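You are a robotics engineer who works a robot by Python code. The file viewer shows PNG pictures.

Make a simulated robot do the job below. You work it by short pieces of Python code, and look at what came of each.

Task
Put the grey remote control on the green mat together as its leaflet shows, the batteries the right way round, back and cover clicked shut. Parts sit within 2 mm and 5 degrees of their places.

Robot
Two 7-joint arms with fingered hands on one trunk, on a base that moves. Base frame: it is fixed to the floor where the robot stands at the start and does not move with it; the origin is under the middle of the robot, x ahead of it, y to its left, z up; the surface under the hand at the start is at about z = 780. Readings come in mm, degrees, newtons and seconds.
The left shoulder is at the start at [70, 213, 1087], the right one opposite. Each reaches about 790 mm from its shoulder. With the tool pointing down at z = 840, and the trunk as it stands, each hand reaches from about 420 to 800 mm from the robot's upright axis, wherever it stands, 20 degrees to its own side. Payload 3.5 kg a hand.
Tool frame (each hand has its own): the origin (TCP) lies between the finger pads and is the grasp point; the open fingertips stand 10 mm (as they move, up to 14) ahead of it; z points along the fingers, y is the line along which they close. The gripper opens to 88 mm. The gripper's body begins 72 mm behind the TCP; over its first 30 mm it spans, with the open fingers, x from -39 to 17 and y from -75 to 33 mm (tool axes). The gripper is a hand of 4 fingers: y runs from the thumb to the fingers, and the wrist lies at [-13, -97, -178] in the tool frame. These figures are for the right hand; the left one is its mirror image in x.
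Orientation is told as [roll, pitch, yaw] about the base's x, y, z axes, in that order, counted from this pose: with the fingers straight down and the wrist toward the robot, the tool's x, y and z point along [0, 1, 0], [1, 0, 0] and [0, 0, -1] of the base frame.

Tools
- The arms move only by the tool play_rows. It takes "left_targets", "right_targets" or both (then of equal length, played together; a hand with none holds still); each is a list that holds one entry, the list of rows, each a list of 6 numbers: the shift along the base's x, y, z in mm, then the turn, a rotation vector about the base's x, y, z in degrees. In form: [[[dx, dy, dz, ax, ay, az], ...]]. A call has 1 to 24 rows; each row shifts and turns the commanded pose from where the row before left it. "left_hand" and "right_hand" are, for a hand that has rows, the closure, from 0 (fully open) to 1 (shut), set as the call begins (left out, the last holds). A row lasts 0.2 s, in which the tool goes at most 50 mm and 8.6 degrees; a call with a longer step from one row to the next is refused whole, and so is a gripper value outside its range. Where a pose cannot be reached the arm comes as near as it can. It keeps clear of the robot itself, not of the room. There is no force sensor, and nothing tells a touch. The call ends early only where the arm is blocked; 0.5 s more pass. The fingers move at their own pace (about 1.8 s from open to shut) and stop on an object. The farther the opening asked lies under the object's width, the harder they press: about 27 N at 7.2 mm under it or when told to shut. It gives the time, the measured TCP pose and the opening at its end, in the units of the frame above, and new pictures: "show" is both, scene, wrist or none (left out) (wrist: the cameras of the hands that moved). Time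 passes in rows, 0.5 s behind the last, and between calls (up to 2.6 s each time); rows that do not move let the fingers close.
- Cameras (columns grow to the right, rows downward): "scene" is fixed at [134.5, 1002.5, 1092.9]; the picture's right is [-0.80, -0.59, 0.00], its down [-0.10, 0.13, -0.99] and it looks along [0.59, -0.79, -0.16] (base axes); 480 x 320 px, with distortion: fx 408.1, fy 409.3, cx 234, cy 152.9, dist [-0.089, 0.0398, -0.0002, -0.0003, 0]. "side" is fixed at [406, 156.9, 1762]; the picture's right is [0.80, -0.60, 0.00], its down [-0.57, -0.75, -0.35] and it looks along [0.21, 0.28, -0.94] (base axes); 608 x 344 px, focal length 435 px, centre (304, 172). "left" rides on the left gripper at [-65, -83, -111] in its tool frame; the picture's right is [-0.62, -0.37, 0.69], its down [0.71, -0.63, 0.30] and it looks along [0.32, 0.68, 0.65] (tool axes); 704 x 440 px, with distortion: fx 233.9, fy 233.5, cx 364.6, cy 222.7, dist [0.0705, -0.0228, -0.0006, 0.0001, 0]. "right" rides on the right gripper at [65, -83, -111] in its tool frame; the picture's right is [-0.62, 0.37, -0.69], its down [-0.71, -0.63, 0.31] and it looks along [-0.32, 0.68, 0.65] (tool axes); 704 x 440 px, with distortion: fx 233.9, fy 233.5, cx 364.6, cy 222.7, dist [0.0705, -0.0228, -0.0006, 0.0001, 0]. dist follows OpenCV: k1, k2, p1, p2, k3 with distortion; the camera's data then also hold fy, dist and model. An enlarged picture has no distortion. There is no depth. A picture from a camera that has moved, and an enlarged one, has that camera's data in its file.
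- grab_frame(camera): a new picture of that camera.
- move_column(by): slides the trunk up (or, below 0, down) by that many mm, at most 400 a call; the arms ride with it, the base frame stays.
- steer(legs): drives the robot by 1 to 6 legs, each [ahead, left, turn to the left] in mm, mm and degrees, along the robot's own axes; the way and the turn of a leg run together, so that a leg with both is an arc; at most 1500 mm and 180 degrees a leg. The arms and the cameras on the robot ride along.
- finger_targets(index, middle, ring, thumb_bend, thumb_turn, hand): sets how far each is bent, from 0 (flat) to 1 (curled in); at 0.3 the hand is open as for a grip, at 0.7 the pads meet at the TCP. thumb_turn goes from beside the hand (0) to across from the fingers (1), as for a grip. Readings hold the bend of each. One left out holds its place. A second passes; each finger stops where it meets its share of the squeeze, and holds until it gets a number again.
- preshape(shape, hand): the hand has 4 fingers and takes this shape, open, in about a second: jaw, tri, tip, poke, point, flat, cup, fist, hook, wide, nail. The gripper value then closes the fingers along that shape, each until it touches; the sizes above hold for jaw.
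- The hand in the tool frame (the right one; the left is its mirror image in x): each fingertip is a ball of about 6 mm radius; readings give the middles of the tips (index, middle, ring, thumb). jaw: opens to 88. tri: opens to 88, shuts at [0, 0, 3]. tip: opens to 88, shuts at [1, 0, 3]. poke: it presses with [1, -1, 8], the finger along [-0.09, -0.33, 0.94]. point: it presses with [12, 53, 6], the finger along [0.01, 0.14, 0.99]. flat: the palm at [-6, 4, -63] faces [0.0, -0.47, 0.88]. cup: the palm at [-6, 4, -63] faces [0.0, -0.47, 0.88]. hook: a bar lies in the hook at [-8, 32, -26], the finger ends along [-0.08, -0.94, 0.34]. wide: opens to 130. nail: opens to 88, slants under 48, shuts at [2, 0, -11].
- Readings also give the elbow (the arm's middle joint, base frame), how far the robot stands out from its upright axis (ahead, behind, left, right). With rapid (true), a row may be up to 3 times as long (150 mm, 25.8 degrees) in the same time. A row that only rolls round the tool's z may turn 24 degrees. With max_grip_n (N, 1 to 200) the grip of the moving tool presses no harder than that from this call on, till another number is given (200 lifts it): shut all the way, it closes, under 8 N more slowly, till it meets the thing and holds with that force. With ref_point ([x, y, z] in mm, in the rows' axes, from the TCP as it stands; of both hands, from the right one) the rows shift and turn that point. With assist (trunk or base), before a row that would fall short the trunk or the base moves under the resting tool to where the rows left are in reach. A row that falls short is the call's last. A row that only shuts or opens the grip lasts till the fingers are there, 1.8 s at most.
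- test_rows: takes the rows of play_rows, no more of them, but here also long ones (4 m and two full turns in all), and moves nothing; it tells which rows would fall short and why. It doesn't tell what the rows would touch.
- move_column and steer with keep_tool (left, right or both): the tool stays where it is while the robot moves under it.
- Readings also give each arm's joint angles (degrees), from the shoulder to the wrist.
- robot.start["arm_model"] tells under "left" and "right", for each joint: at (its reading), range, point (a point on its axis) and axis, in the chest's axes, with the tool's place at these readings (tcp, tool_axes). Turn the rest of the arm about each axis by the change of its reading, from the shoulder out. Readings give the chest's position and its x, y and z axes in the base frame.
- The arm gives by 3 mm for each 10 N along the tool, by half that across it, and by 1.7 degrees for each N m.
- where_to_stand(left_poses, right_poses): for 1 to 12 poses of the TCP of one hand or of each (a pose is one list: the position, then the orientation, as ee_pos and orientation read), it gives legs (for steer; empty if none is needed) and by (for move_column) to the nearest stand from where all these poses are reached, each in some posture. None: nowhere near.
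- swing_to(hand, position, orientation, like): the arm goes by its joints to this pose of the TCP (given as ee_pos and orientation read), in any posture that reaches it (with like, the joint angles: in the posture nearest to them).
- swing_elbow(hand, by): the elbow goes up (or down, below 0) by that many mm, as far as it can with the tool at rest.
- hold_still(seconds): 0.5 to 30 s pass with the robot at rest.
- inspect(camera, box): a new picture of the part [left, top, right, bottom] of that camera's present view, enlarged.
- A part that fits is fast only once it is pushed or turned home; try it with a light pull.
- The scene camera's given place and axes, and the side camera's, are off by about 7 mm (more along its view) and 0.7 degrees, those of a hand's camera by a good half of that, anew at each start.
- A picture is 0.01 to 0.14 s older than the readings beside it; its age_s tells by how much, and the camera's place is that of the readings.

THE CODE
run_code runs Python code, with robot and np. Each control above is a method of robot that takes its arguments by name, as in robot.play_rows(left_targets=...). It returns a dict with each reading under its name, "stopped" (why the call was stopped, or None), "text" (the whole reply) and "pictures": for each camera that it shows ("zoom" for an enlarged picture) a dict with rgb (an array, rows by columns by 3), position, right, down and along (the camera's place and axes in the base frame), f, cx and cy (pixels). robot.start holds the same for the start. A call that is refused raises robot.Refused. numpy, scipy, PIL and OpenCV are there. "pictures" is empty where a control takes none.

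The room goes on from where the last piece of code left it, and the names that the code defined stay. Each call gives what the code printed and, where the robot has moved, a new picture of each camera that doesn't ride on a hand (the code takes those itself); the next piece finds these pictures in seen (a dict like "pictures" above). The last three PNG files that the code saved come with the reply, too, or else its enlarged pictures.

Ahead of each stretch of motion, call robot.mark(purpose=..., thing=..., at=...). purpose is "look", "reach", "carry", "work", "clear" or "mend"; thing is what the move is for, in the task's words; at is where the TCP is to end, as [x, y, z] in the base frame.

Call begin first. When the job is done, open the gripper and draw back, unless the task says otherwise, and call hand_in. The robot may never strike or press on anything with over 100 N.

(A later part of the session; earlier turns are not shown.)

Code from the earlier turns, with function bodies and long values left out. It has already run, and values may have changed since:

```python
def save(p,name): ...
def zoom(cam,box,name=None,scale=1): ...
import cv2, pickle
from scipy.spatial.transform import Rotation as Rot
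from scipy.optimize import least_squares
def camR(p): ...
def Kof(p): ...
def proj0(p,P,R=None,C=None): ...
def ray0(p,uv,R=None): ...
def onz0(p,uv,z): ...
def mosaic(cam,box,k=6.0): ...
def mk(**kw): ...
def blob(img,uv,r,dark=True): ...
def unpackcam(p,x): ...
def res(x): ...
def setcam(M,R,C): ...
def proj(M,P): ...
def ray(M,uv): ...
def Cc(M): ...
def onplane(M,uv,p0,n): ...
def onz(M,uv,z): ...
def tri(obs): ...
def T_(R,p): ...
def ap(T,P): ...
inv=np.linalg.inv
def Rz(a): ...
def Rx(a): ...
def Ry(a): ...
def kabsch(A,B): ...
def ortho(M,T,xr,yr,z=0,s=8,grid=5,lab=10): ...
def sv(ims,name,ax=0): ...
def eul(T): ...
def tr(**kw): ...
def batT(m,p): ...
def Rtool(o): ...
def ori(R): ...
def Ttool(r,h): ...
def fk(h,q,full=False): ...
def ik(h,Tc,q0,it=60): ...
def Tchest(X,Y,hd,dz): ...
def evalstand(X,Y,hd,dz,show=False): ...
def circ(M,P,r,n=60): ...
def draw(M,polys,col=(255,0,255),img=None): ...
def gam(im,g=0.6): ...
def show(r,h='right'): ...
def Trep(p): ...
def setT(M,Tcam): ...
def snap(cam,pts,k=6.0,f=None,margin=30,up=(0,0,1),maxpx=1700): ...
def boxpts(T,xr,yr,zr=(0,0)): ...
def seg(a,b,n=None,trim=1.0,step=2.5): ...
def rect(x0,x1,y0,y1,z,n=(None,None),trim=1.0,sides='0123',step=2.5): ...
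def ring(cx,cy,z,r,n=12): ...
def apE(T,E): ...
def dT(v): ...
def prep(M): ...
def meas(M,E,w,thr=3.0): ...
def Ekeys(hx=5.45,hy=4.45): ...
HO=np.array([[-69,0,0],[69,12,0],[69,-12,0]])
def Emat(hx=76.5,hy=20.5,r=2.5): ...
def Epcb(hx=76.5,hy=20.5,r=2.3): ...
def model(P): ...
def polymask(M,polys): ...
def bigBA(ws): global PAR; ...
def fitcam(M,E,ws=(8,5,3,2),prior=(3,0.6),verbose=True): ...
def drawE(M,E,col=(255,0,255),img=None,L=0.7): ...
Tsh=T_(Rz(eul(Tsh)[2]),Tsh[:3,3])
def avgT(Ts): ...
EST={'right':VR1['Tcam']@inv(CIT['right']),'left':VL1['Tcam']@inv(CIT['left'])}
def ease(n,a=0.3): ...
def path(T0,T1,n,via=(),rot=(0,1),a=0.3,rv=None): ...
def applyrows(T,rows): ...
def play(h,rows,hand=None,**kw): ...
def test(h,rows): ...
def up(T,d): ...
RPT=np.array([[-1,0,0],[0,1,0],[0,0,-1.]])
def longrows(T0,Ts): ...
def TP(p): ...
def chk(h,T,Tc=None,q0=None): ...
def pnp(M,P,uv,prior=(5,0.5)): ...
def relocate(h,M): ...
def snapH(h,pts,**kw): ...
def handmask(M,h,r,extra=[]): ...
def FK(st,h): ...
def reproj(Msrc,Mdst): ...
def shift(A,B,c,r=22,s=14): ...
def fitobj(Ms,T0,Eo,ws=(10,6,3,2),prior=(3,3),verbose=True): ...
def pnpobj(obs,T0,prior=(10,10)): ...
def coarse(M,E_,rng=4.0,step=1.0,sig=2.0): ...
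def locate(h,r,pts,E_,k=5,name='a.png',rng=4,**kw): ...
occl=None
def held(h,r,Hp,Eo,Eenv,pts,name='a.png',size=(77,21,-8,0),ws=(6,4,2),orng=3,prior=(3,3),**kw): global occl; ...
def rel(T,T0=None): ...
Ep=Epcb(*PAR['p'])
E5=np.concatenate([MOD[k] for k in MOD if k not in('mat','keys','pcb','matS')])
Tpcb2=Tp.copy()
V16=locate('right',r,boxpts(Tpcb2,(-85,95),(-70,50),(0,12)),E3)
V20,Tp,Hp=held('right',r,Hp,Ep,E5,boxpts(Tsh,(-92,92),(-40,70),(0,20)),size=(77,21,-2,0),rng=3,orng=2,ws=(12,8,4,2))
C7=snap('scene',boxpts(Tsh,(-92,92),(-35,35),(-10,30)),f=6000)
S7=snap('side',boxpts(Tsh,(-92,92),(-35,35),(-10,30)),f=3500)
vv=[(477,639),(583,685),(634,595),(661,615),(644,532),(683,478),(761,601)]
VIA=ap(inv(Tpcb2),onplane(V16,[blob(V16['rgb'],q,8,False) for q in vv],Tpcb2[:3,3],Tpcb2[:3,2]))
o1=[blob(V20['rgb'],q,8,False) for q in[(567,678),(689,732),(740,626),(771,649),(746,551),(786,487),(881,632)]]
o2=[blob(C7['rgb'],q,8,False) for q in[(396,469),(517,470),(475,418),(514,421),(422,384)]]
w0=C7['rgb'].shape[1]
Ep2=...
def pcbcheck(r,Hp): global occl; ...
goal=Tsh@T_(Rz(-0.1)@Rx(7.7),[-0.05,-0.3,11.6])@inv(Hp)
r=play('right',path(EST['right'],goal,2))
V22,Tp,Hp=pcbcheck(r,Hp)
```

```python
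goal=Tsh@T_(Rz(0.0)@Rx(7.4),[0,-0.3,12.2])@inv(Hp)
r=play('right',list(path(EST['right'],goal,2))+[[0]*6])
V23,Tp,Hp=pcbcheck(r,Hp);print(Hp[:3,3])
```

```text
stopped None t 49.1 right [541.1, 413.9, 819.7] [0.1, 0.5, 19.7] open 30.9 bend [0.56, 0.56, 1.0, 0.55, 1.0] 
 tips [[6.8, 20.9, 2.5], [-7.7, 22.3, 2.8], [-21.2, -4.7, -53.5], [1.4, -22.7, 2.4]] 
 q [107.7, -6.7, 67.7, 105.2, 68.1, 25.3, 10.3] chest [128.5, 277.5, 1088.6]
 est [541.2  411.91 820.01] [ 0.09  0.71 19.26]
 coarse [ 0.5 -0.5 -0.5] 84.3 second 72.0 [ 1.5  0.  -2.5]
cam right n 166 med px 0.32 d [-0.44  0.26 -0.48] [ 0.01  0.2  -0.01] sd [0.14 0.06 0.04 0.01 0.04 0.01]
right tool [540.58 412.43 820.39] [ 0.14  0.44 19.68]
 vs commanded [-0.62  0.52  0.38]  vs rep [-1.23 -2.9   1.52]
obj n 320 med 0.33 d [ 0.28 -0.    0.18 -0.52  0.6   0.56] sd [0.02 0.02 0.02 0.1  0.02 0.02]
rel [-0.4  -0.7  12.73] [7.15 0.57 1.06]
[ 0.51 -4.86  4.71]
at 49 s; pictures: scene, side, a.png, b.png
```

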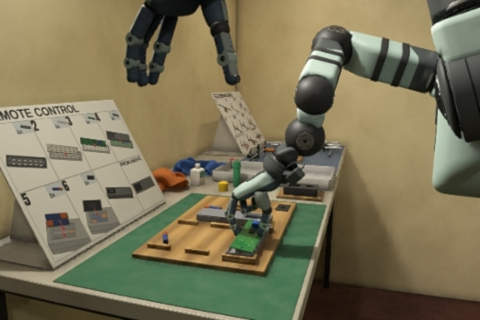

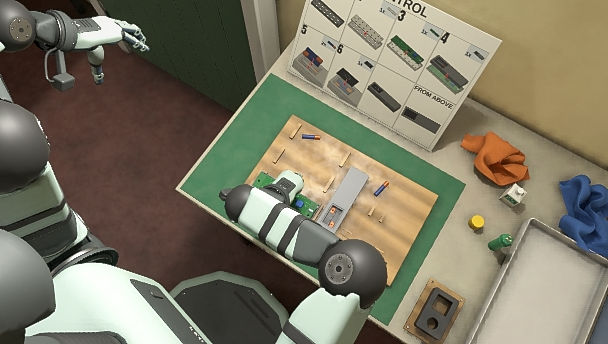

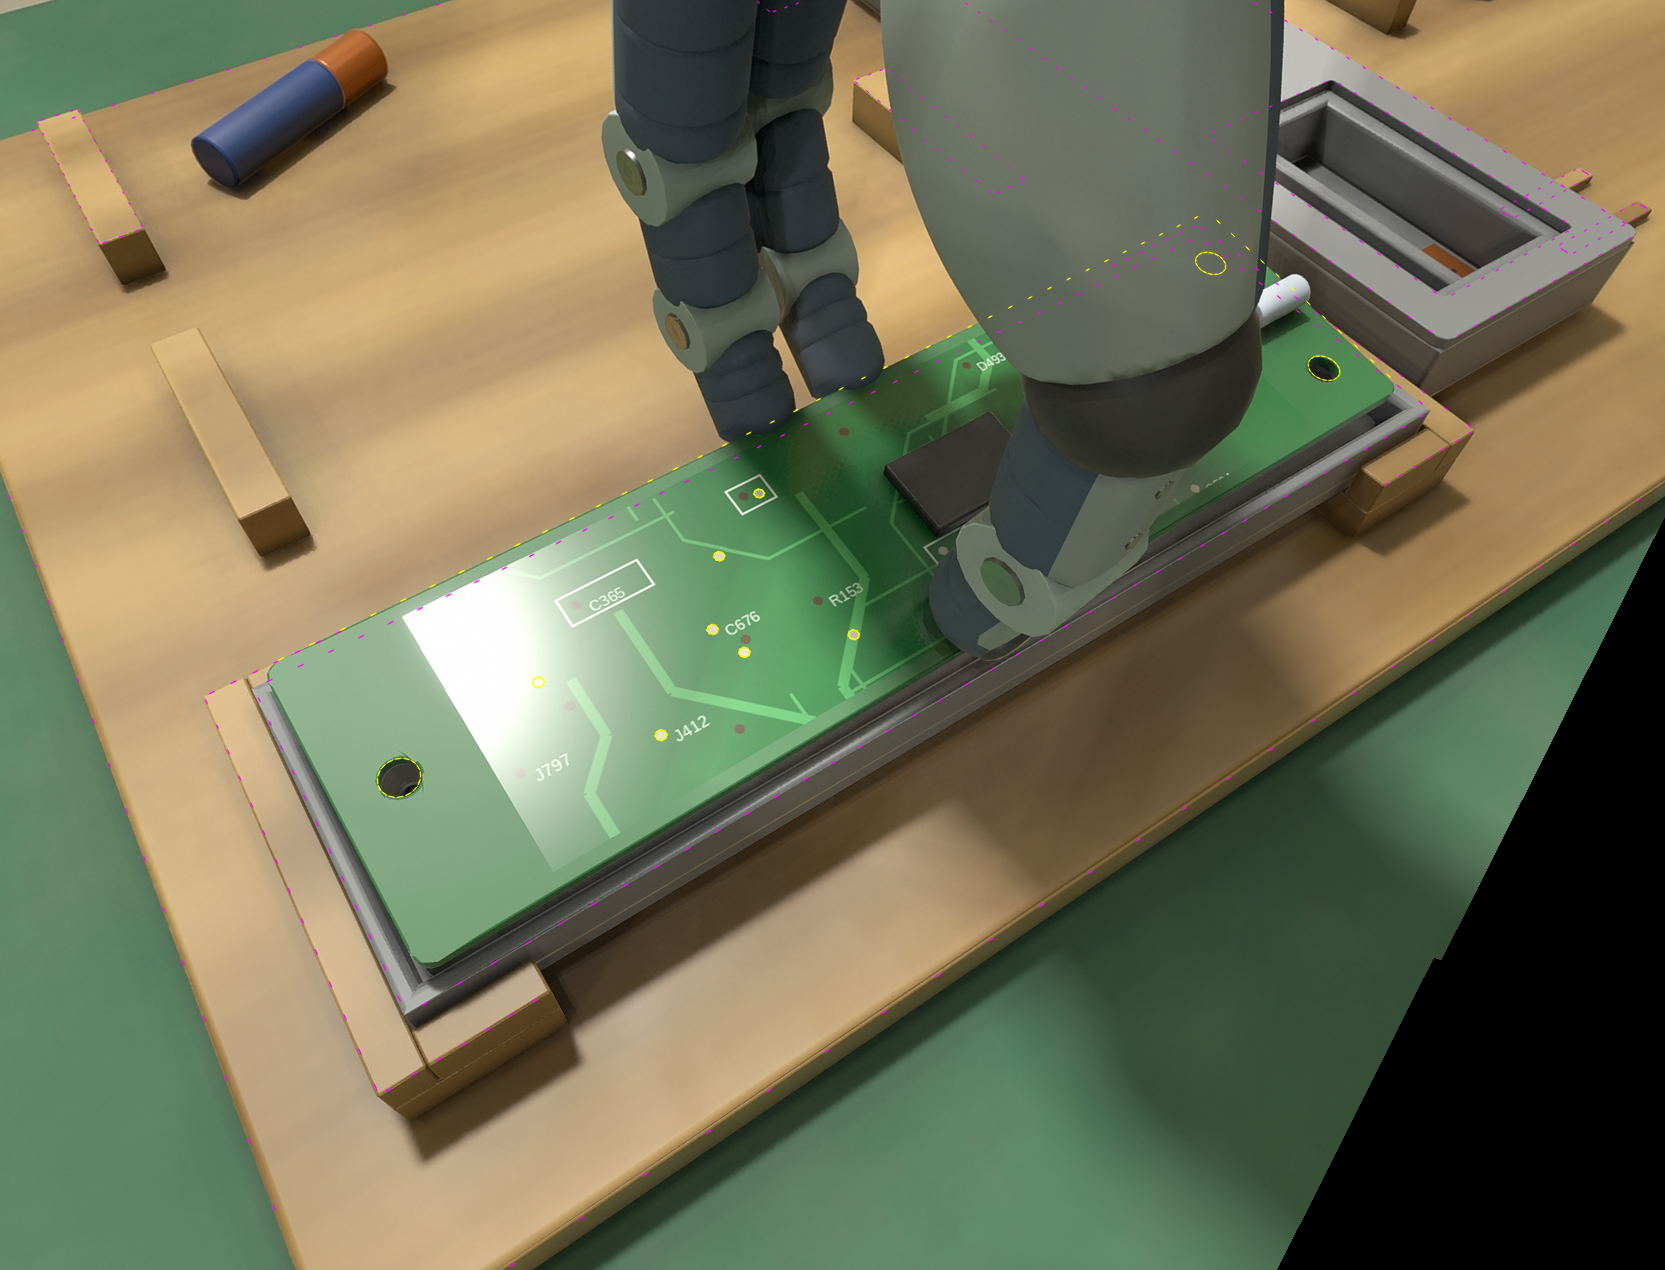

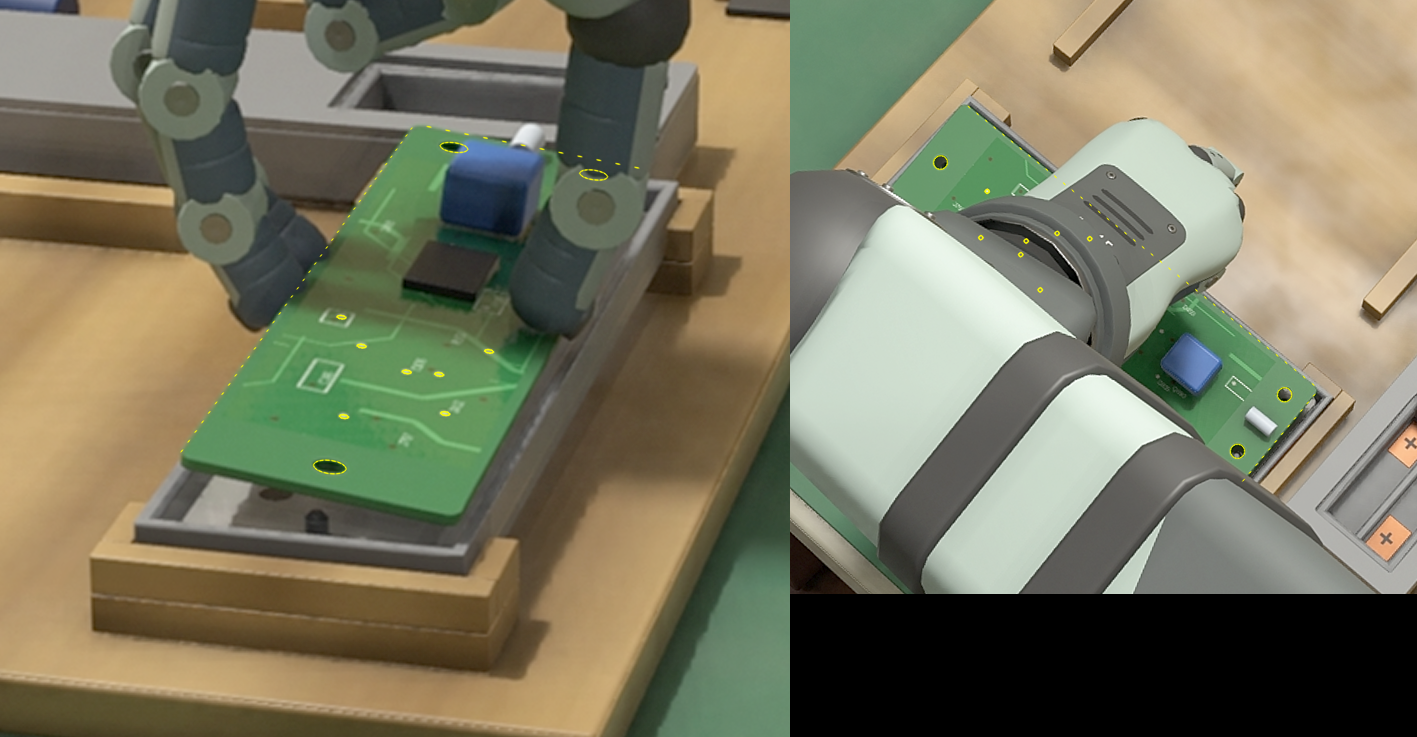

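```python
goal=Tsh@T_(Rz(0.0)@Ry(0.3)@Rx(7.15),[0,-0.25,12.5])@inv(Hp)
r=play('right',list(path(EST['right'],goal,2))+[[0]*6])
V24,Tp,Hp=pcbcheck(r,Hp);print(Hp[:3,3],ap(inv(Tsh)@Tp,HO))
```

```text
stopped None t 49.8 right [544.3, 412.7, 818.5] [-0.3, 0.6, 18.7] open 30.2 bend [0.56, 0.56, 1.0, 0.57, 1.0] 
 tips [[6.8, 20.9, 2.5], [-7.7, 22.3, 2.8], [-21.2, -4.7, -53.5], [-1.4, -22.5, 1.8]] 
 q [107.7, -7.4, 67.5, 104.6, 69.0, 25.0, 11.2] chest [128.5, 277.5, 1088.6]
 est [541.16 412.15 820.16] [-0.13  0.43 18.62]
 coarse [-0.5 -0.5  1. ] 83.0 second 74.4 [ 0.  0. -1.]
cam right n 174 med px 0.28 d [ 0.45 -1.61  1.25] [ 0.22 -0.42 -0.01] sd [0.11 0.04 0.03 0.01 0.03 0.01]
right tool [541.75 412.05 819.78] [ 0.05  0.64 19.02]
 vs commanded [ 0.59 -0.1  -0.38]  vs rep [-0.96 -1.75  0.59]
obj n 147 med 0.5 d [ 0.31  0.24 -0.22  0.75 -0.2   0.23] sd [0.05 0.04 0.04 0.13 0.03 0.04]
rel [ 0.63  0.52 11.95] [7.69 0.26 0.6 ]
[ 0.21 -4.58  4.89] [[-68.36  -0.21  12.26]
 [ 69.51  13.13  13.25]
 [ 69.75 -10.66  10.03]]
at 50 s; pictures: scene, side, a.png, b.png
```

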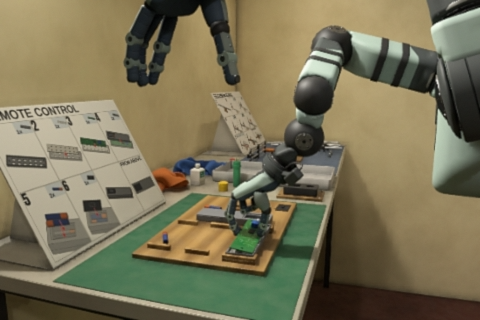

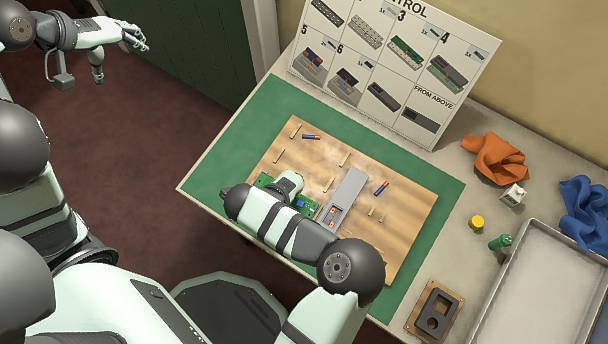

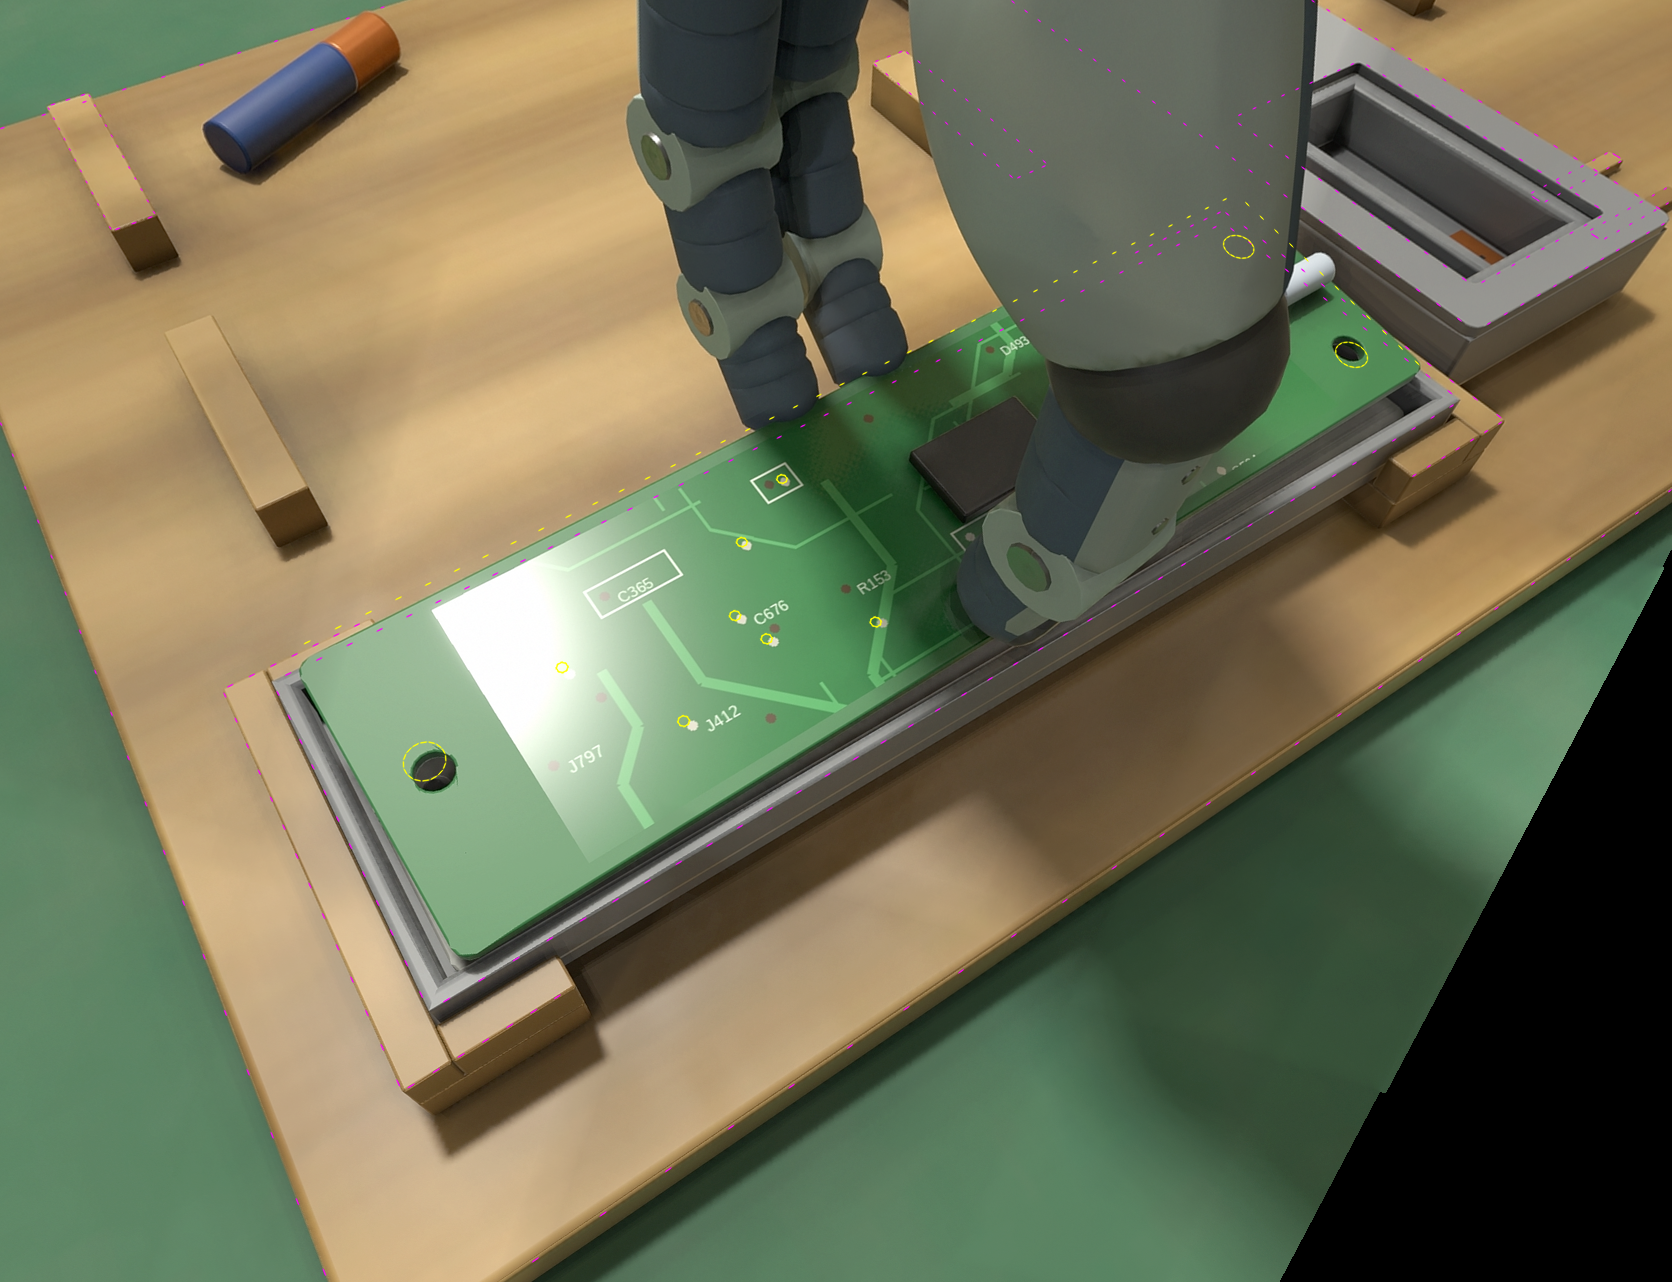

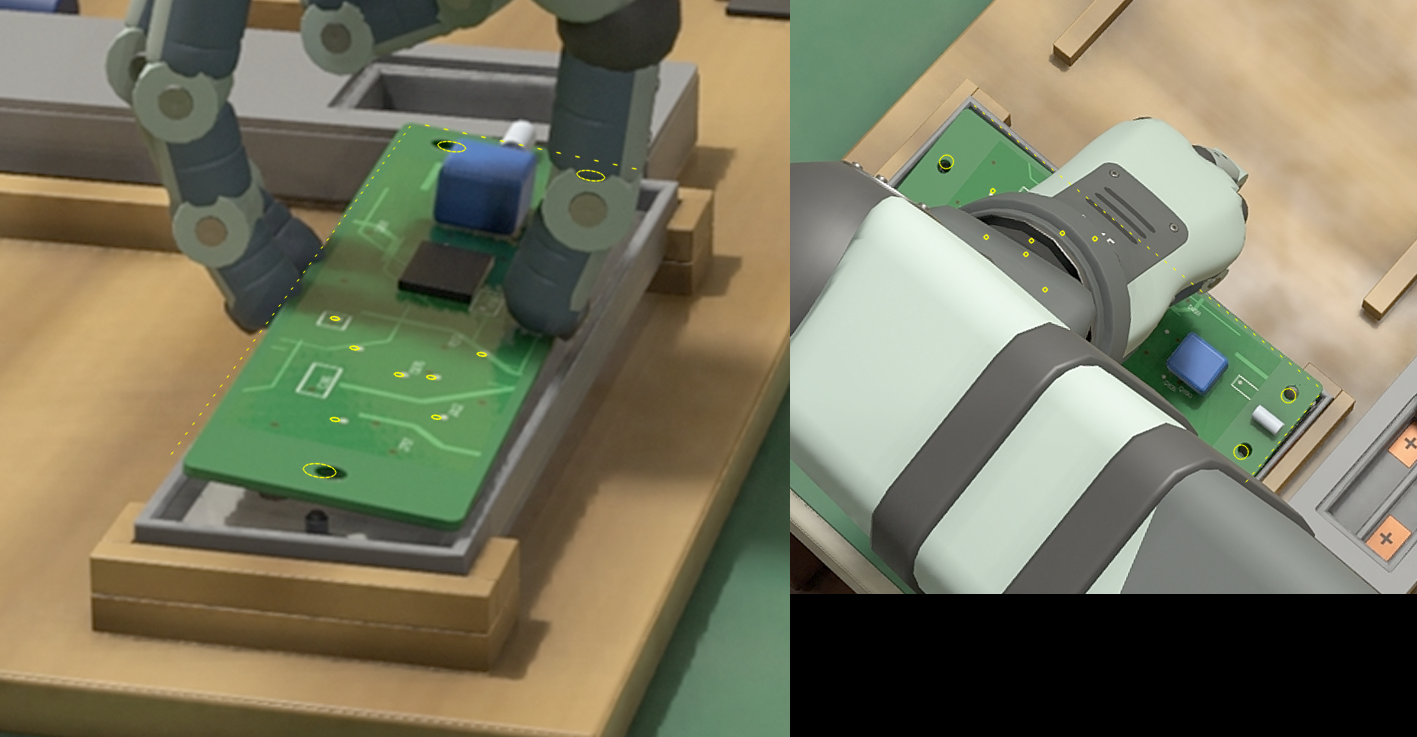

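```python
def dotfit(Ms,T0,P,r=9,dark=False,prior=(3,3),iters=2):
    T=T0
    for it in range(iters):
        obs=[]
        for M in Ms:
            uv=proj(M,ap(T,P));g=cv2.GaussianBlur(M['rgb'].astype(np.float32)[...,2],(0,0),2)-cv2.GaussianBlur(M['rgb'].astype(np.float32)[...,2],(0,0),6)
            PP=[];UU=[]
            for p,q in zip(P,uv):
                u,v=q.astype(int);w=g[v-r:v+r+1,u-r:u+r+1]
                if w.shape!=(2*r+1,2*r+1) or w.max()<8: continue
                j,i=np.unravel_index(w.argmax(),w.shape)
                if min(i,j)==0 or max(i,j)==2*r: continue
                a=w[j,i-1:i+2];b=w[j-1:j+2,i];PP.append(p);UU.append([u-r+i+.5+.5*(a[0]-a[2])/(a[0]-2*a[1]+a[2]),v-r+j+.5+.5*(b[0]-b[2])/(b[0]-2*b[1]+b[2])])
            if PP: obs.append((M,np.array(PP),np.array(UU)))
        def rs(x): return np.concatenate([(proj(M,ap(T0@dT(x),P_))-uv).ravel() for M,P_,uv in obs]+[x[:3]/prior[0],x[3:]/prior[1]])
        s=least_squares(rs,np.zeros(6),loss='cauchy');T=T0@dT(s.x);r=5
    print('dots',[len(o[1]) for o in obs],np.median(abs(s.fun)).round(2));return T
def pcbfit(M,T0,show_=True):
    C=snap('scene',boxpts(Tsh,(-92,92),(-35,35),(-10,25)),f=5000);S=snap('side',boxpts(Tsh,(-92,92),(-35,35),(-10,25)),f=3000)
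    Tp=dotfit([M,C],T0,VIA,r=12);Tp=fitobj([M,C,S],Tp,Ep2,(5,3,2,1.5),prior=(1,1));rel(Tp);print(ap(inv(Tsh)@Tp,HO)-HO)
    sv(drawE(M,apE(Tp,Ep2),(255,255,0),img=drawE(M,E5,img=gam(M['rgb'],.8))),'a.png')
    sv([drawE(M_,apE(Tp,Ep2),(255,255,0),img=gam(M_['rgb'],.7)) for M_ in(C,S)],'b.png',1)
    return Tp
Tp=pcbfit(V24,Tp);Hp=inv(EST['right'])@Tp;print(Hp[:3,3],Rot.from_matrix(RPT.T@Hp[:3,:3]).as_euler('xyz',degrees=True),ap(inv(Tsh),V24['tips']))
Cz=snap('scene',boxpts(Tsh,(-12,12),(-35,35),(0,22)),f=14000);sv(gam(Cz['rgb'],.55),'c.png')
```

```text
dots [7, 7] 0.1
obj n 322 med 0.32 d [-0.01  0.02  0.01 -0.19  0.02  0.1 ] sd [0.02 0.02 0.03 0.1  0.03 0.02]
rel [ 0.97  0.32 11.94] [7.33 0.05 1.8 ]
[[ 1.01 -1.86 12.01]
 [ 0.57  2.38 13.41]
 [ 1.31  2.59 10.34]]
[-0.14 -4.77  4.9 ] [ 7.97 -0.04  3.52] [[ -5.19  26.21  14.06]
 [  9.35  27.17  13.73]
 [ 22.1    0.41  70.32]
 [  1.71 -17.41  15.24]]
at 50 s; pictures: a.png, b.png, c.png
```

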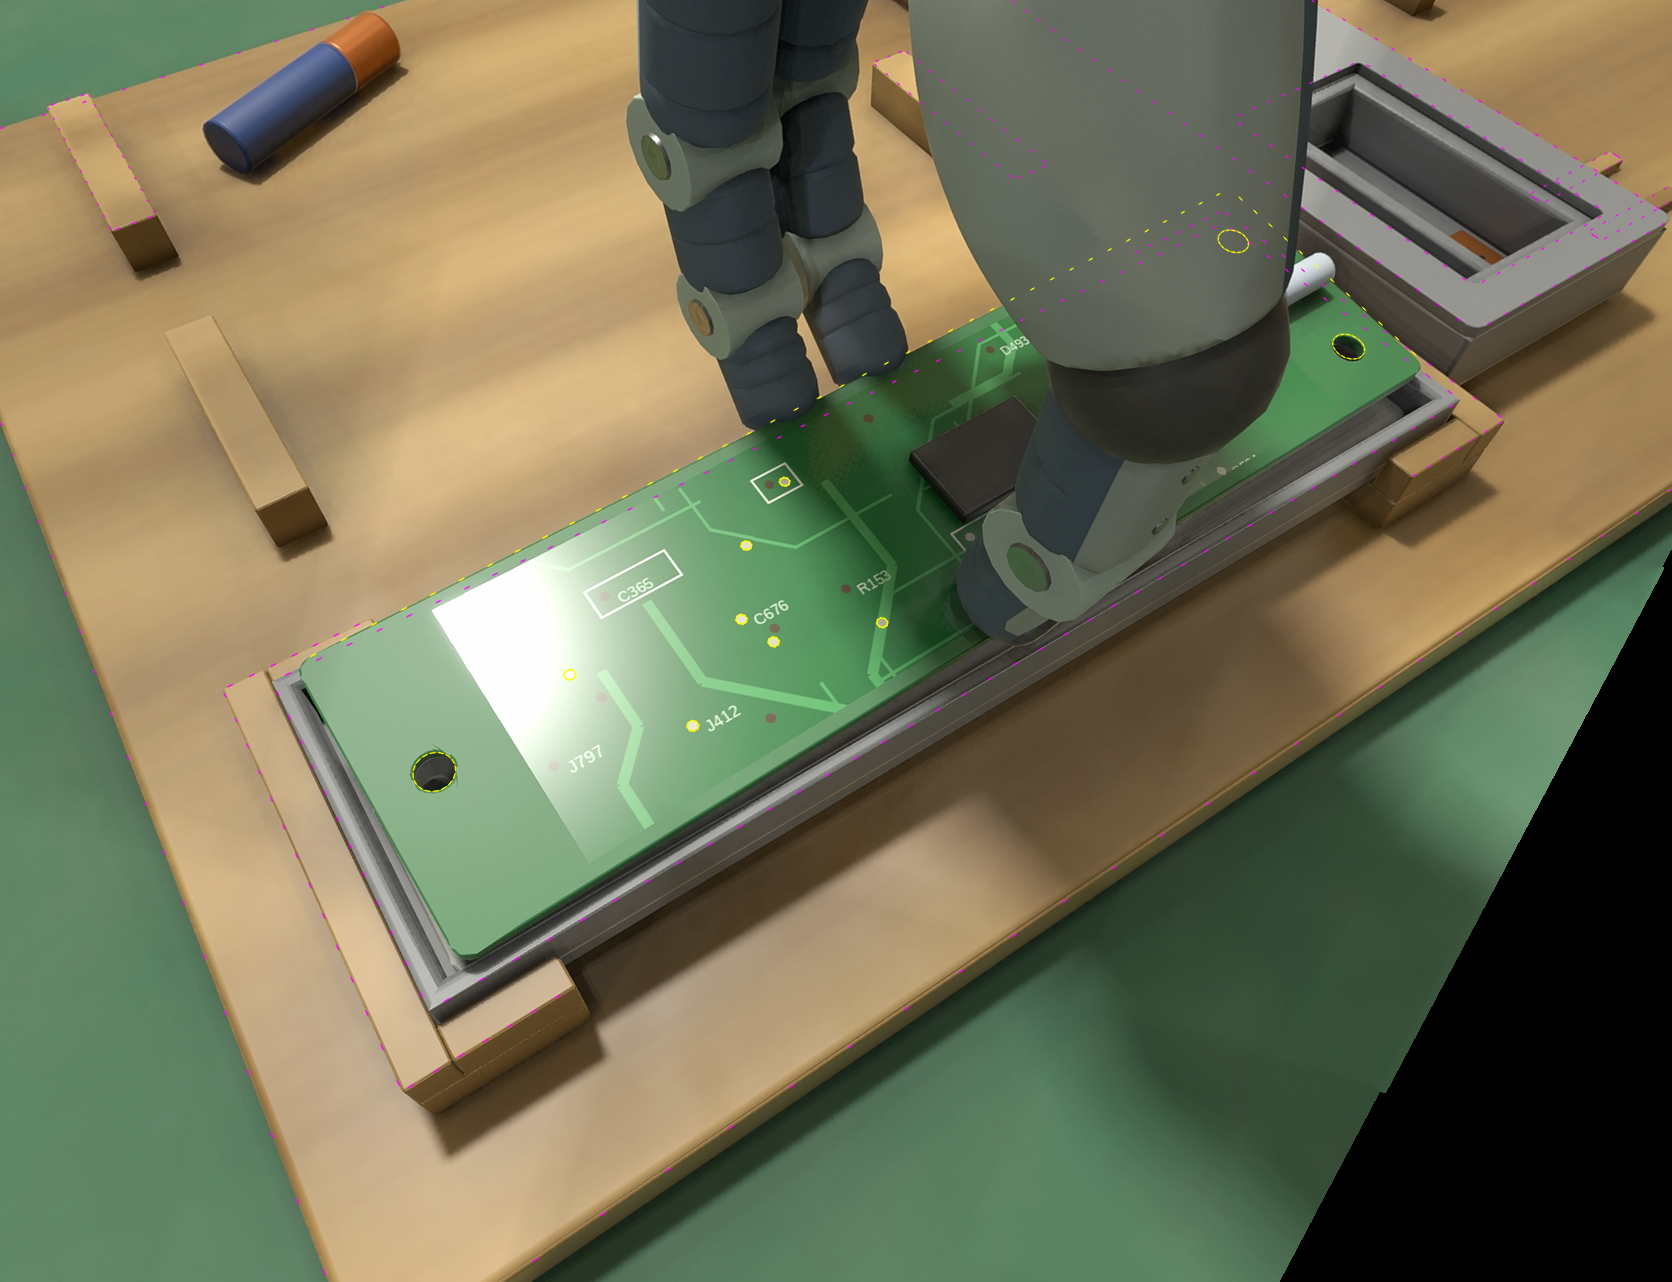

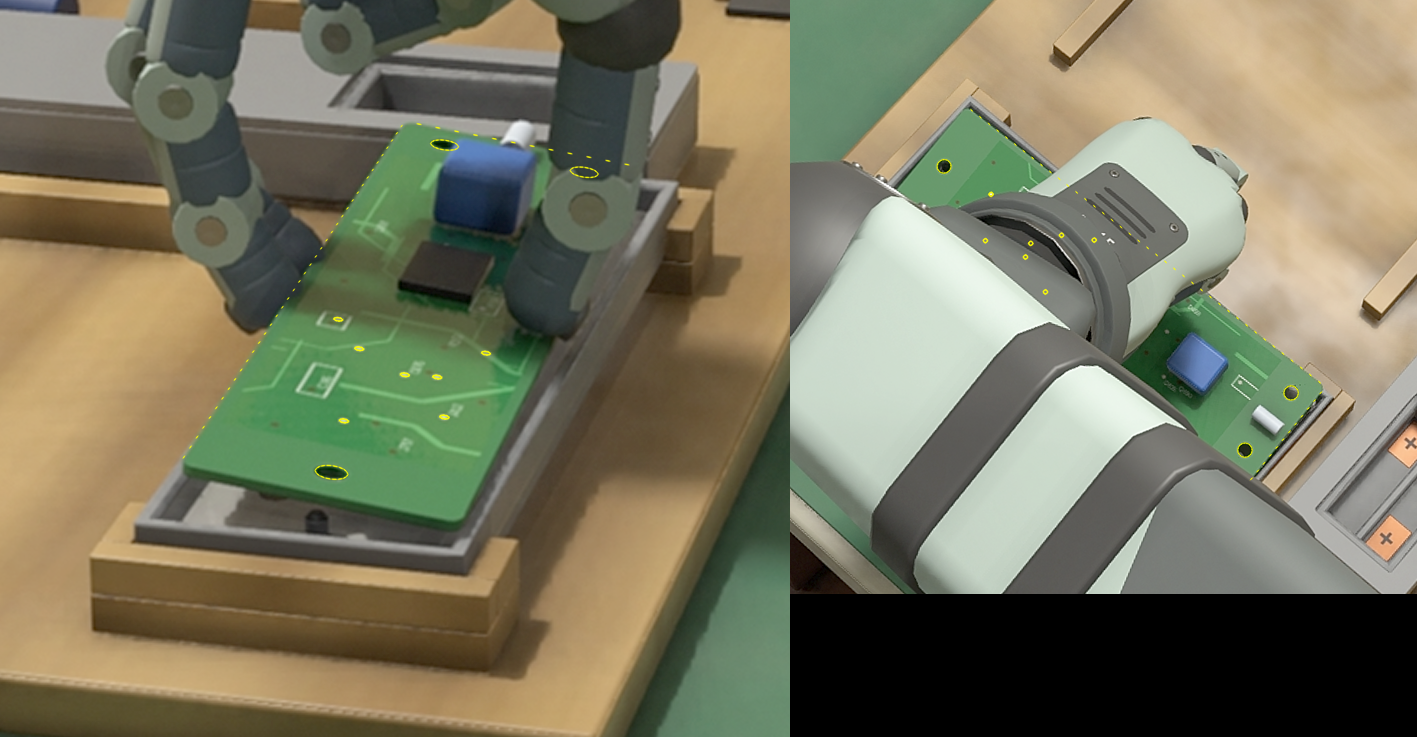

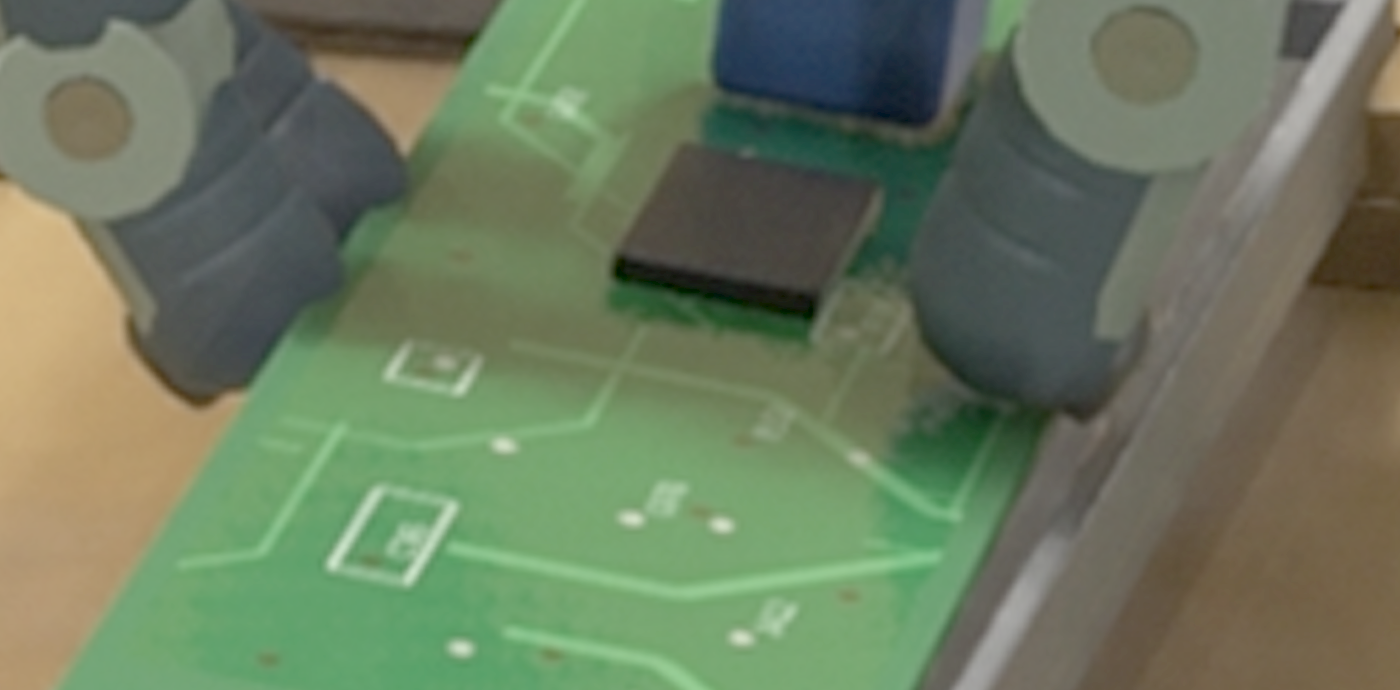

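```python
goal=Tsh@T_(Rx(7.3),[0,-0.25,12.6])@inv(Hp)
r=play('right',list(path(EST['right'],goal,3))+[[0]*6]*2)
occl=boxpts(Hp,(-79,79),(-23,23),(-3,1))
V25=locate('right',r,boxpts(Tsh,(-92,92),(-40,70),(0,15)),E5,rng=3,name=None);occl=None
Tp=pcbfit(V25,EST['right']@Hp);Hp=inv(EST['right'])@Tp;print(Hp[:3,3],Rot.from_matrix(RPT.T@Hp[:3,:3]).as_euler('xyz',degrees=True))
import os;os.remove('b.png')
```

```text
stopped None t 50.9 right [543.0, 413.1, 818.9] [-0.5, 0.7, 17.1] open 30.2 bend [0.56, 0.56, 1.0, 0.56, 1.0] 
 tips [[6.8, 20.9, 2.5], [-7.6, 20.4, 3.2], [-21.2, -4.7, -53.5], [-0.4, -21.3, 2.8]] 
 q [107.8, -8.5, 67.8, 103.8, 70.4, 24.1, 13.4] chest [128.5, 277.5, 1088.6]
 est [540.93 412.62 820.43] [-0.    0.67 17.22]
 coarse [ 0.  -0.5  0. ] 90.9 second 78.0 [ 0.5  0.  -2. ]
cam right n 164 med px 0.26 d [ 0.2  -0.11 -0.  ] [-0.04 -0.06 -0.05] sd [0.14 0.06 0.03 0.01 0.03 0.01]
right tool [541.   412.98 820.33] [-0.42  0.7  17.09]
 vs commanded [ 0.07  0.36 -0.1 ]  vs rep [-0.96 -2.84  1.98]
dots [7, 7] 0.26
obj n 318 med 0.29 d [-0.02 -0.07  0.04 -0.46 -0.05 -0.04] sd [0.02 0.02 0.03 0.09 0.03 0.02]
rel [-0.69 -0.3  12.46] [ 7.26 -0.17 -0.91]
[[-0.68  0.8  12.26]
 [-0.51 -1.49 14.19]
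 [-0.88 -1.3  11.15]]
[ 0.25 -5.03  4.94] [7.98 0.21 2.74]
at 51 s; pictures: scene, side, a.png
```

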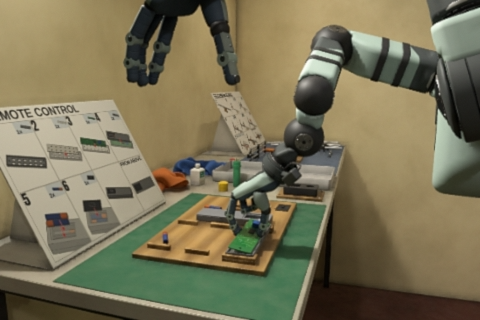

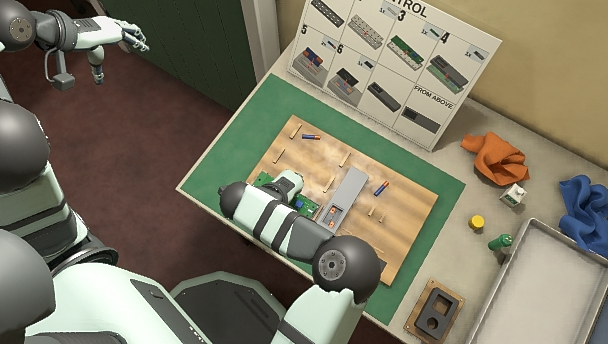

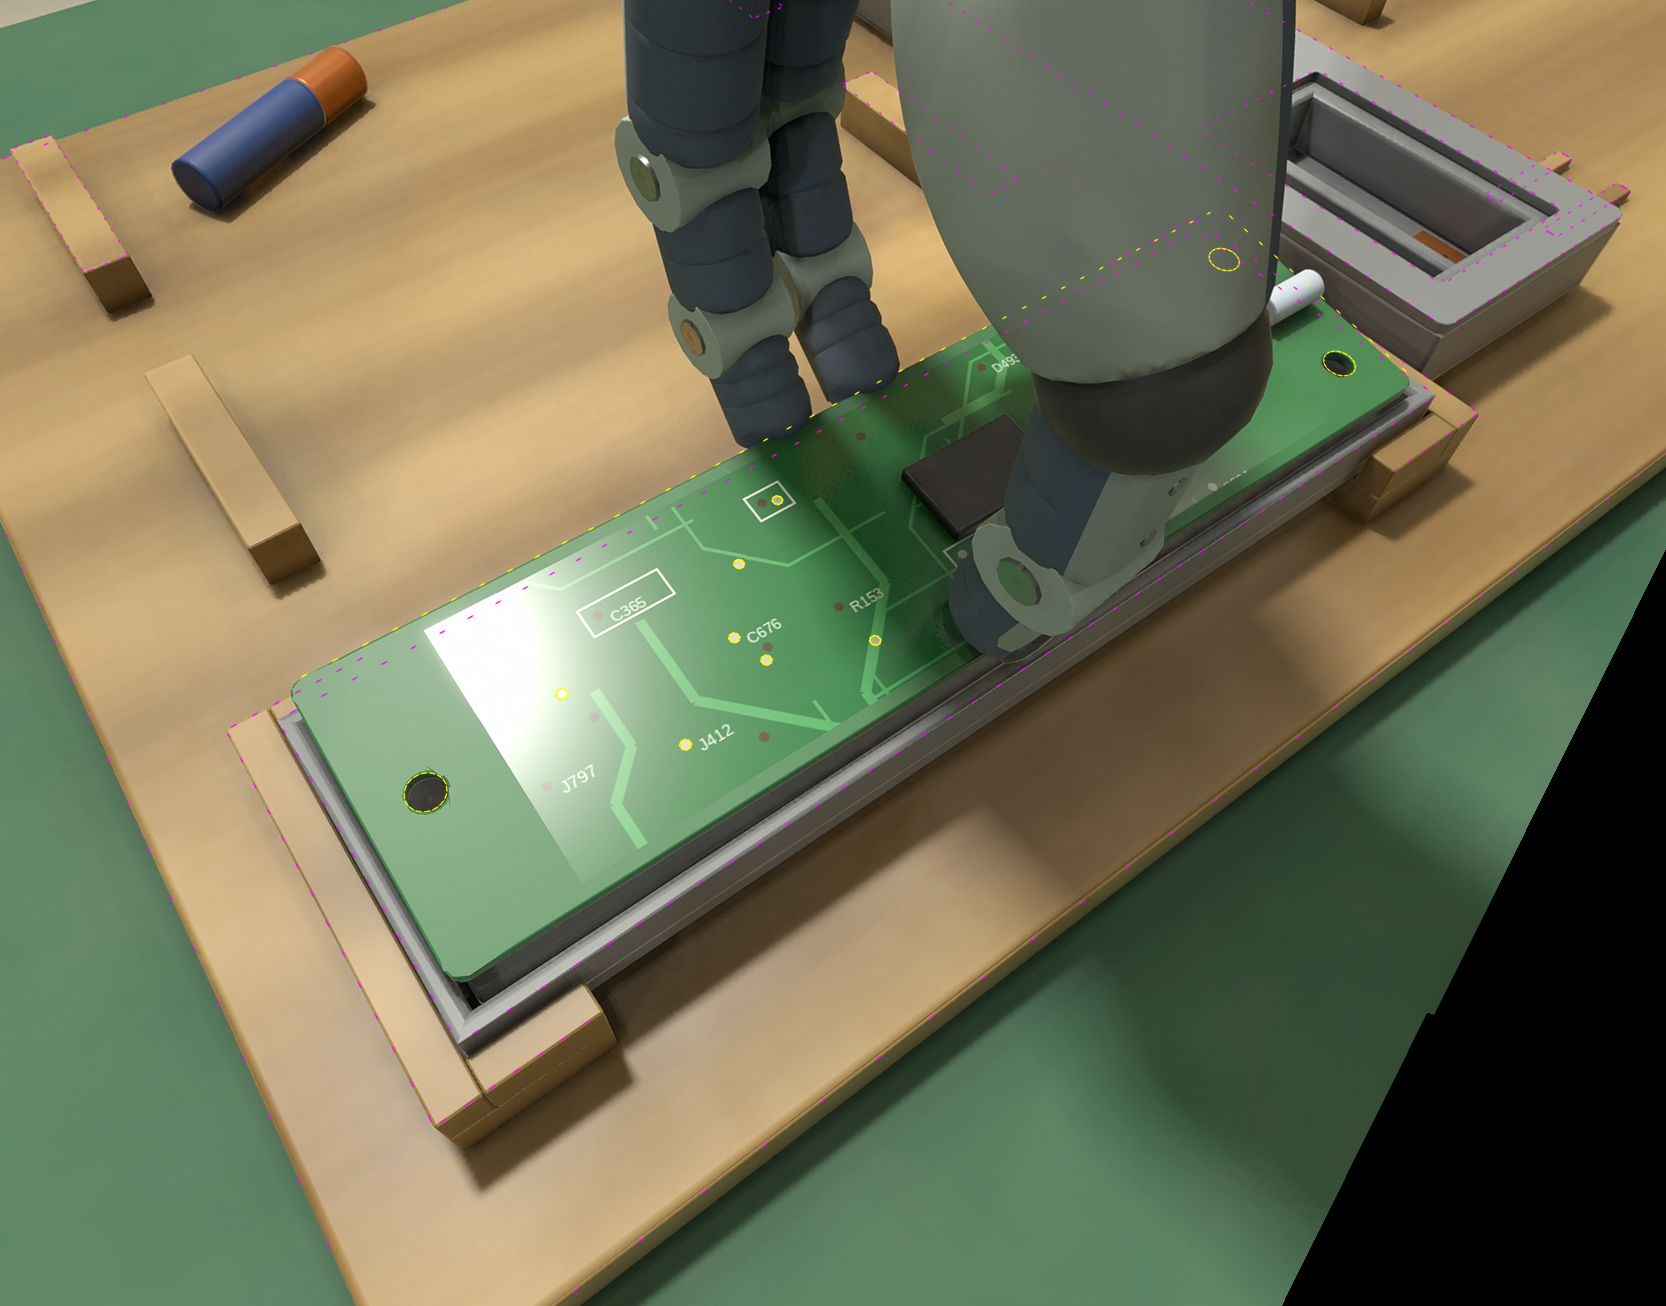

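```python
goal=Tsh@T_(Rz(-0.2)@Rx(7.3),[-0.12,-0.2,12.3])@inv(Hp)
r=play('right',list(path(EST['right'],goal,2))+[[0]*6])
occl=boxpts(Hp,(-79,79),(-23,23),(-3,1))
V26=locate('right',r,boxpts(Tsh,(-92,92),(-40,70),(0,15)),E5,rng=3,name=None);occl=None
Tp=pcbfit(V26,EST['right']@Hp);Hp=inv(EST['right'])@Tp;print(Hp[:3,3],Rot.from_matrix(RPT.T@Hp[:3,:3]).as_euler('xyz',degrees=True))
os.remove('a.png')
```

```text
stopped None t 51.7 right [544.3, 413.3, 819.7] [0.1, 0.5, 17.6] open 30.2 bend [0.56, 0.56, 1.0, 0.56, 1.0] 
 tips [[6.8, 20.9, 2.5], [-7.6, 20.4, 3.2], [-21.2, -4.7, -53.5], [-0.4, -21.3, 2.8]] 
 q [107.7, -7.7, 67.7, 104.7, 69.7, 24.8, 13.1] chest [128.5, 277.3, 1088.6]
 est [541.28 412.53 820.17] [-0.25  0.67 17.8 ]
 coarse [ 0.5  0.5 -0.5] 88.6 second 75.5 [ 1.   1.  -2.5]
cam right n 170 med px 0.23 d [ 0.36 -0.56  0.11] [ 0.03 -0.15 -0.05] sd [0.11 0.04 0.03 0.01 0.03 0.01]
right tool [540.97 411.72 820.54] [ 0.23  0.5  17.59]
 vs commanded [-0.32 -0.81  0.37]  vs rep [ 0.08 -2.27  0.45]
dots [7, 7] 0.14
obj n 327 med 0.35 d [-0.06 -0.06  0.08 -0.51 -0.04 -0.04] sd [0.02 0.02 0.02 0.07 0.02 0.02]
rel [ 0.46 -0.73 12.59] [ 7.54  0.48 -0.44]
[[ 0.47 -0.2  13.17]
 [ 0.56 -1.37 13.58]
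 [ 0.35 -1.16 10.44]]
[ 0.26 -4.99  5.01] [8.03 0.23 2.71]
at 52 s; pictures: scene, side, b.png
```

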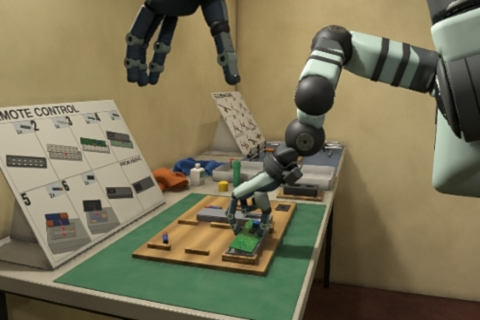

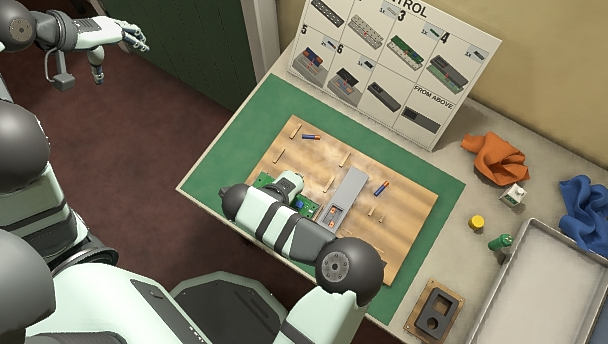

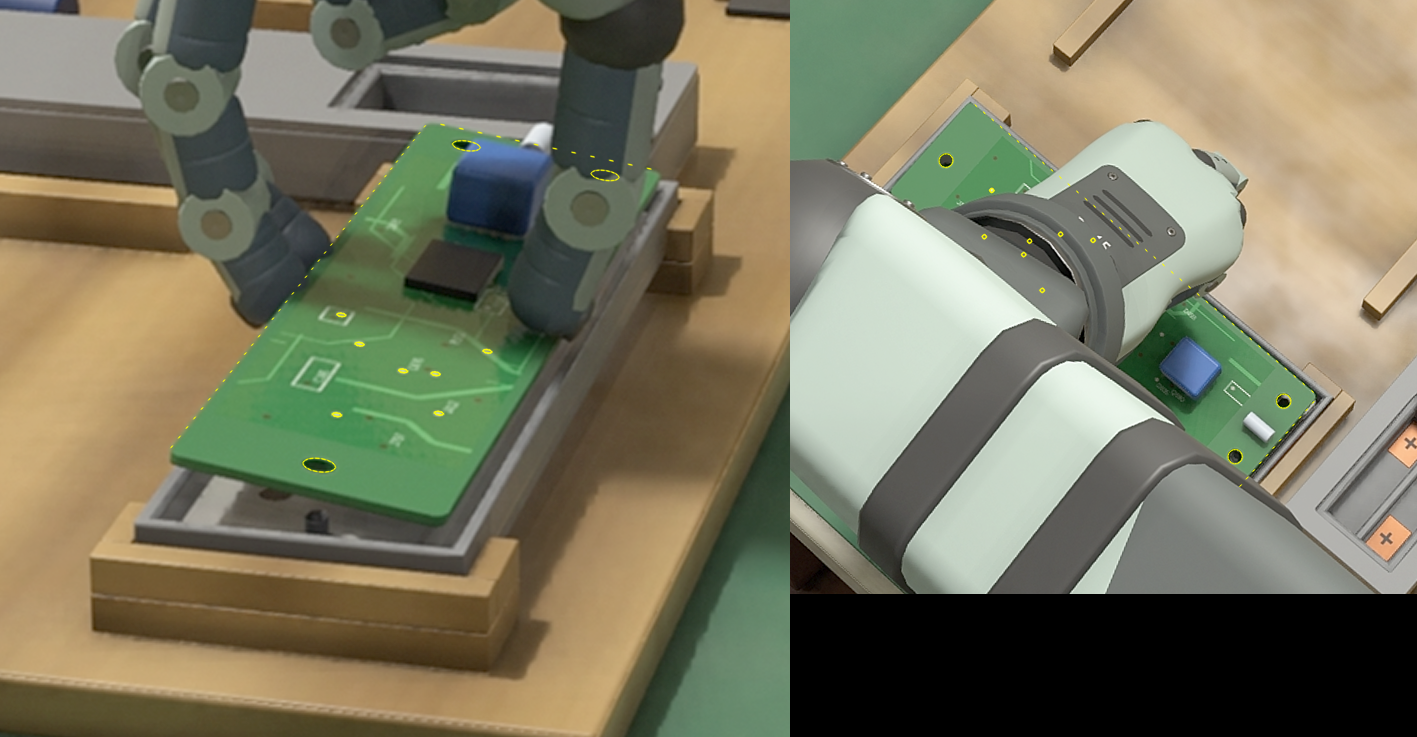

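```python
d=Tsh[:3,:3]@np.array([-0.1,0.25,-0.3])
r=play('right',[np.r_[d,0,0,0.3],[0]*6])
occl=boxpts(Hp,(-79,79),(-23,23),(-3,1))
V27=locate('right',r,boxpts(Tsh,(-92,92),(-40,70),(0,15)),E5,rng=3,name=None);occl=None
Tp=pcbfit(V27,EST['right']@Hp);Hp=inv(EST['right'])@Tp;print(Hp[:3,3],Rot.from_matrix(RPT.T@Hp[:3,:3]).as_euler('xyz',degrees=True))
os.remove('a.png')
```

```text
stopped None t 52.4 right [543.1, 412.5, 817.5] [0.1, 0.5, 17.6] open 30.2 bend [0.56, 0.56, 1.0, 0.56, 1.0] 
 tips [[6.8, 20.9, 2.5], [-7.6, 20.4, 3.2], [-21.2, -4.7, -53.5], [-0.4, -21.3, 2.8]] 
 q [107.7, -7.9, 67.6, 104.5, 69.6, 24.9, 13.0] chest [128.5, 277.5, 1088.6]
 est [541.16 411.9  820.24] [ 0.23  0.5  17.89]
 coarse [ 0.  -0.5  0. ] 86.4 second 74.5 [ 1.  0. -3.]
cam right n 163 med px 0.27 d [ 0.09 -0.2   0.69] [ 0.01 -0.14 -0.  ] sd [0.11 0.04 0.03 0.01 0.03 0.01]
right tool [541.06 412.41 820.69] [ 0.24  0.49 17.61]
 vs commanded [-0.1   0.51  0.45]  vs rep [ 1.65 -3.73  1.79]
dots [7, 7] 0.15
obj n 330 med 0.38 d [-0.06 -0.1   0.05 -0.3   0.05 -0.05] sd [0.02 0.02 0.03 0.07 0.02 0.02]
rel [-0.09 -0.35 12.61] [ 7.75  0.47 -0.44]
[[-0.09  0.18 13.17]
 [ 0.01 -0.99 13.66]
 [-0.2  -0.77 10.42]]
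[ 0.21 -4.95  5.14] [8.23 0.21 2.69]
at 52 s; pictures: scene, side, b.png
```

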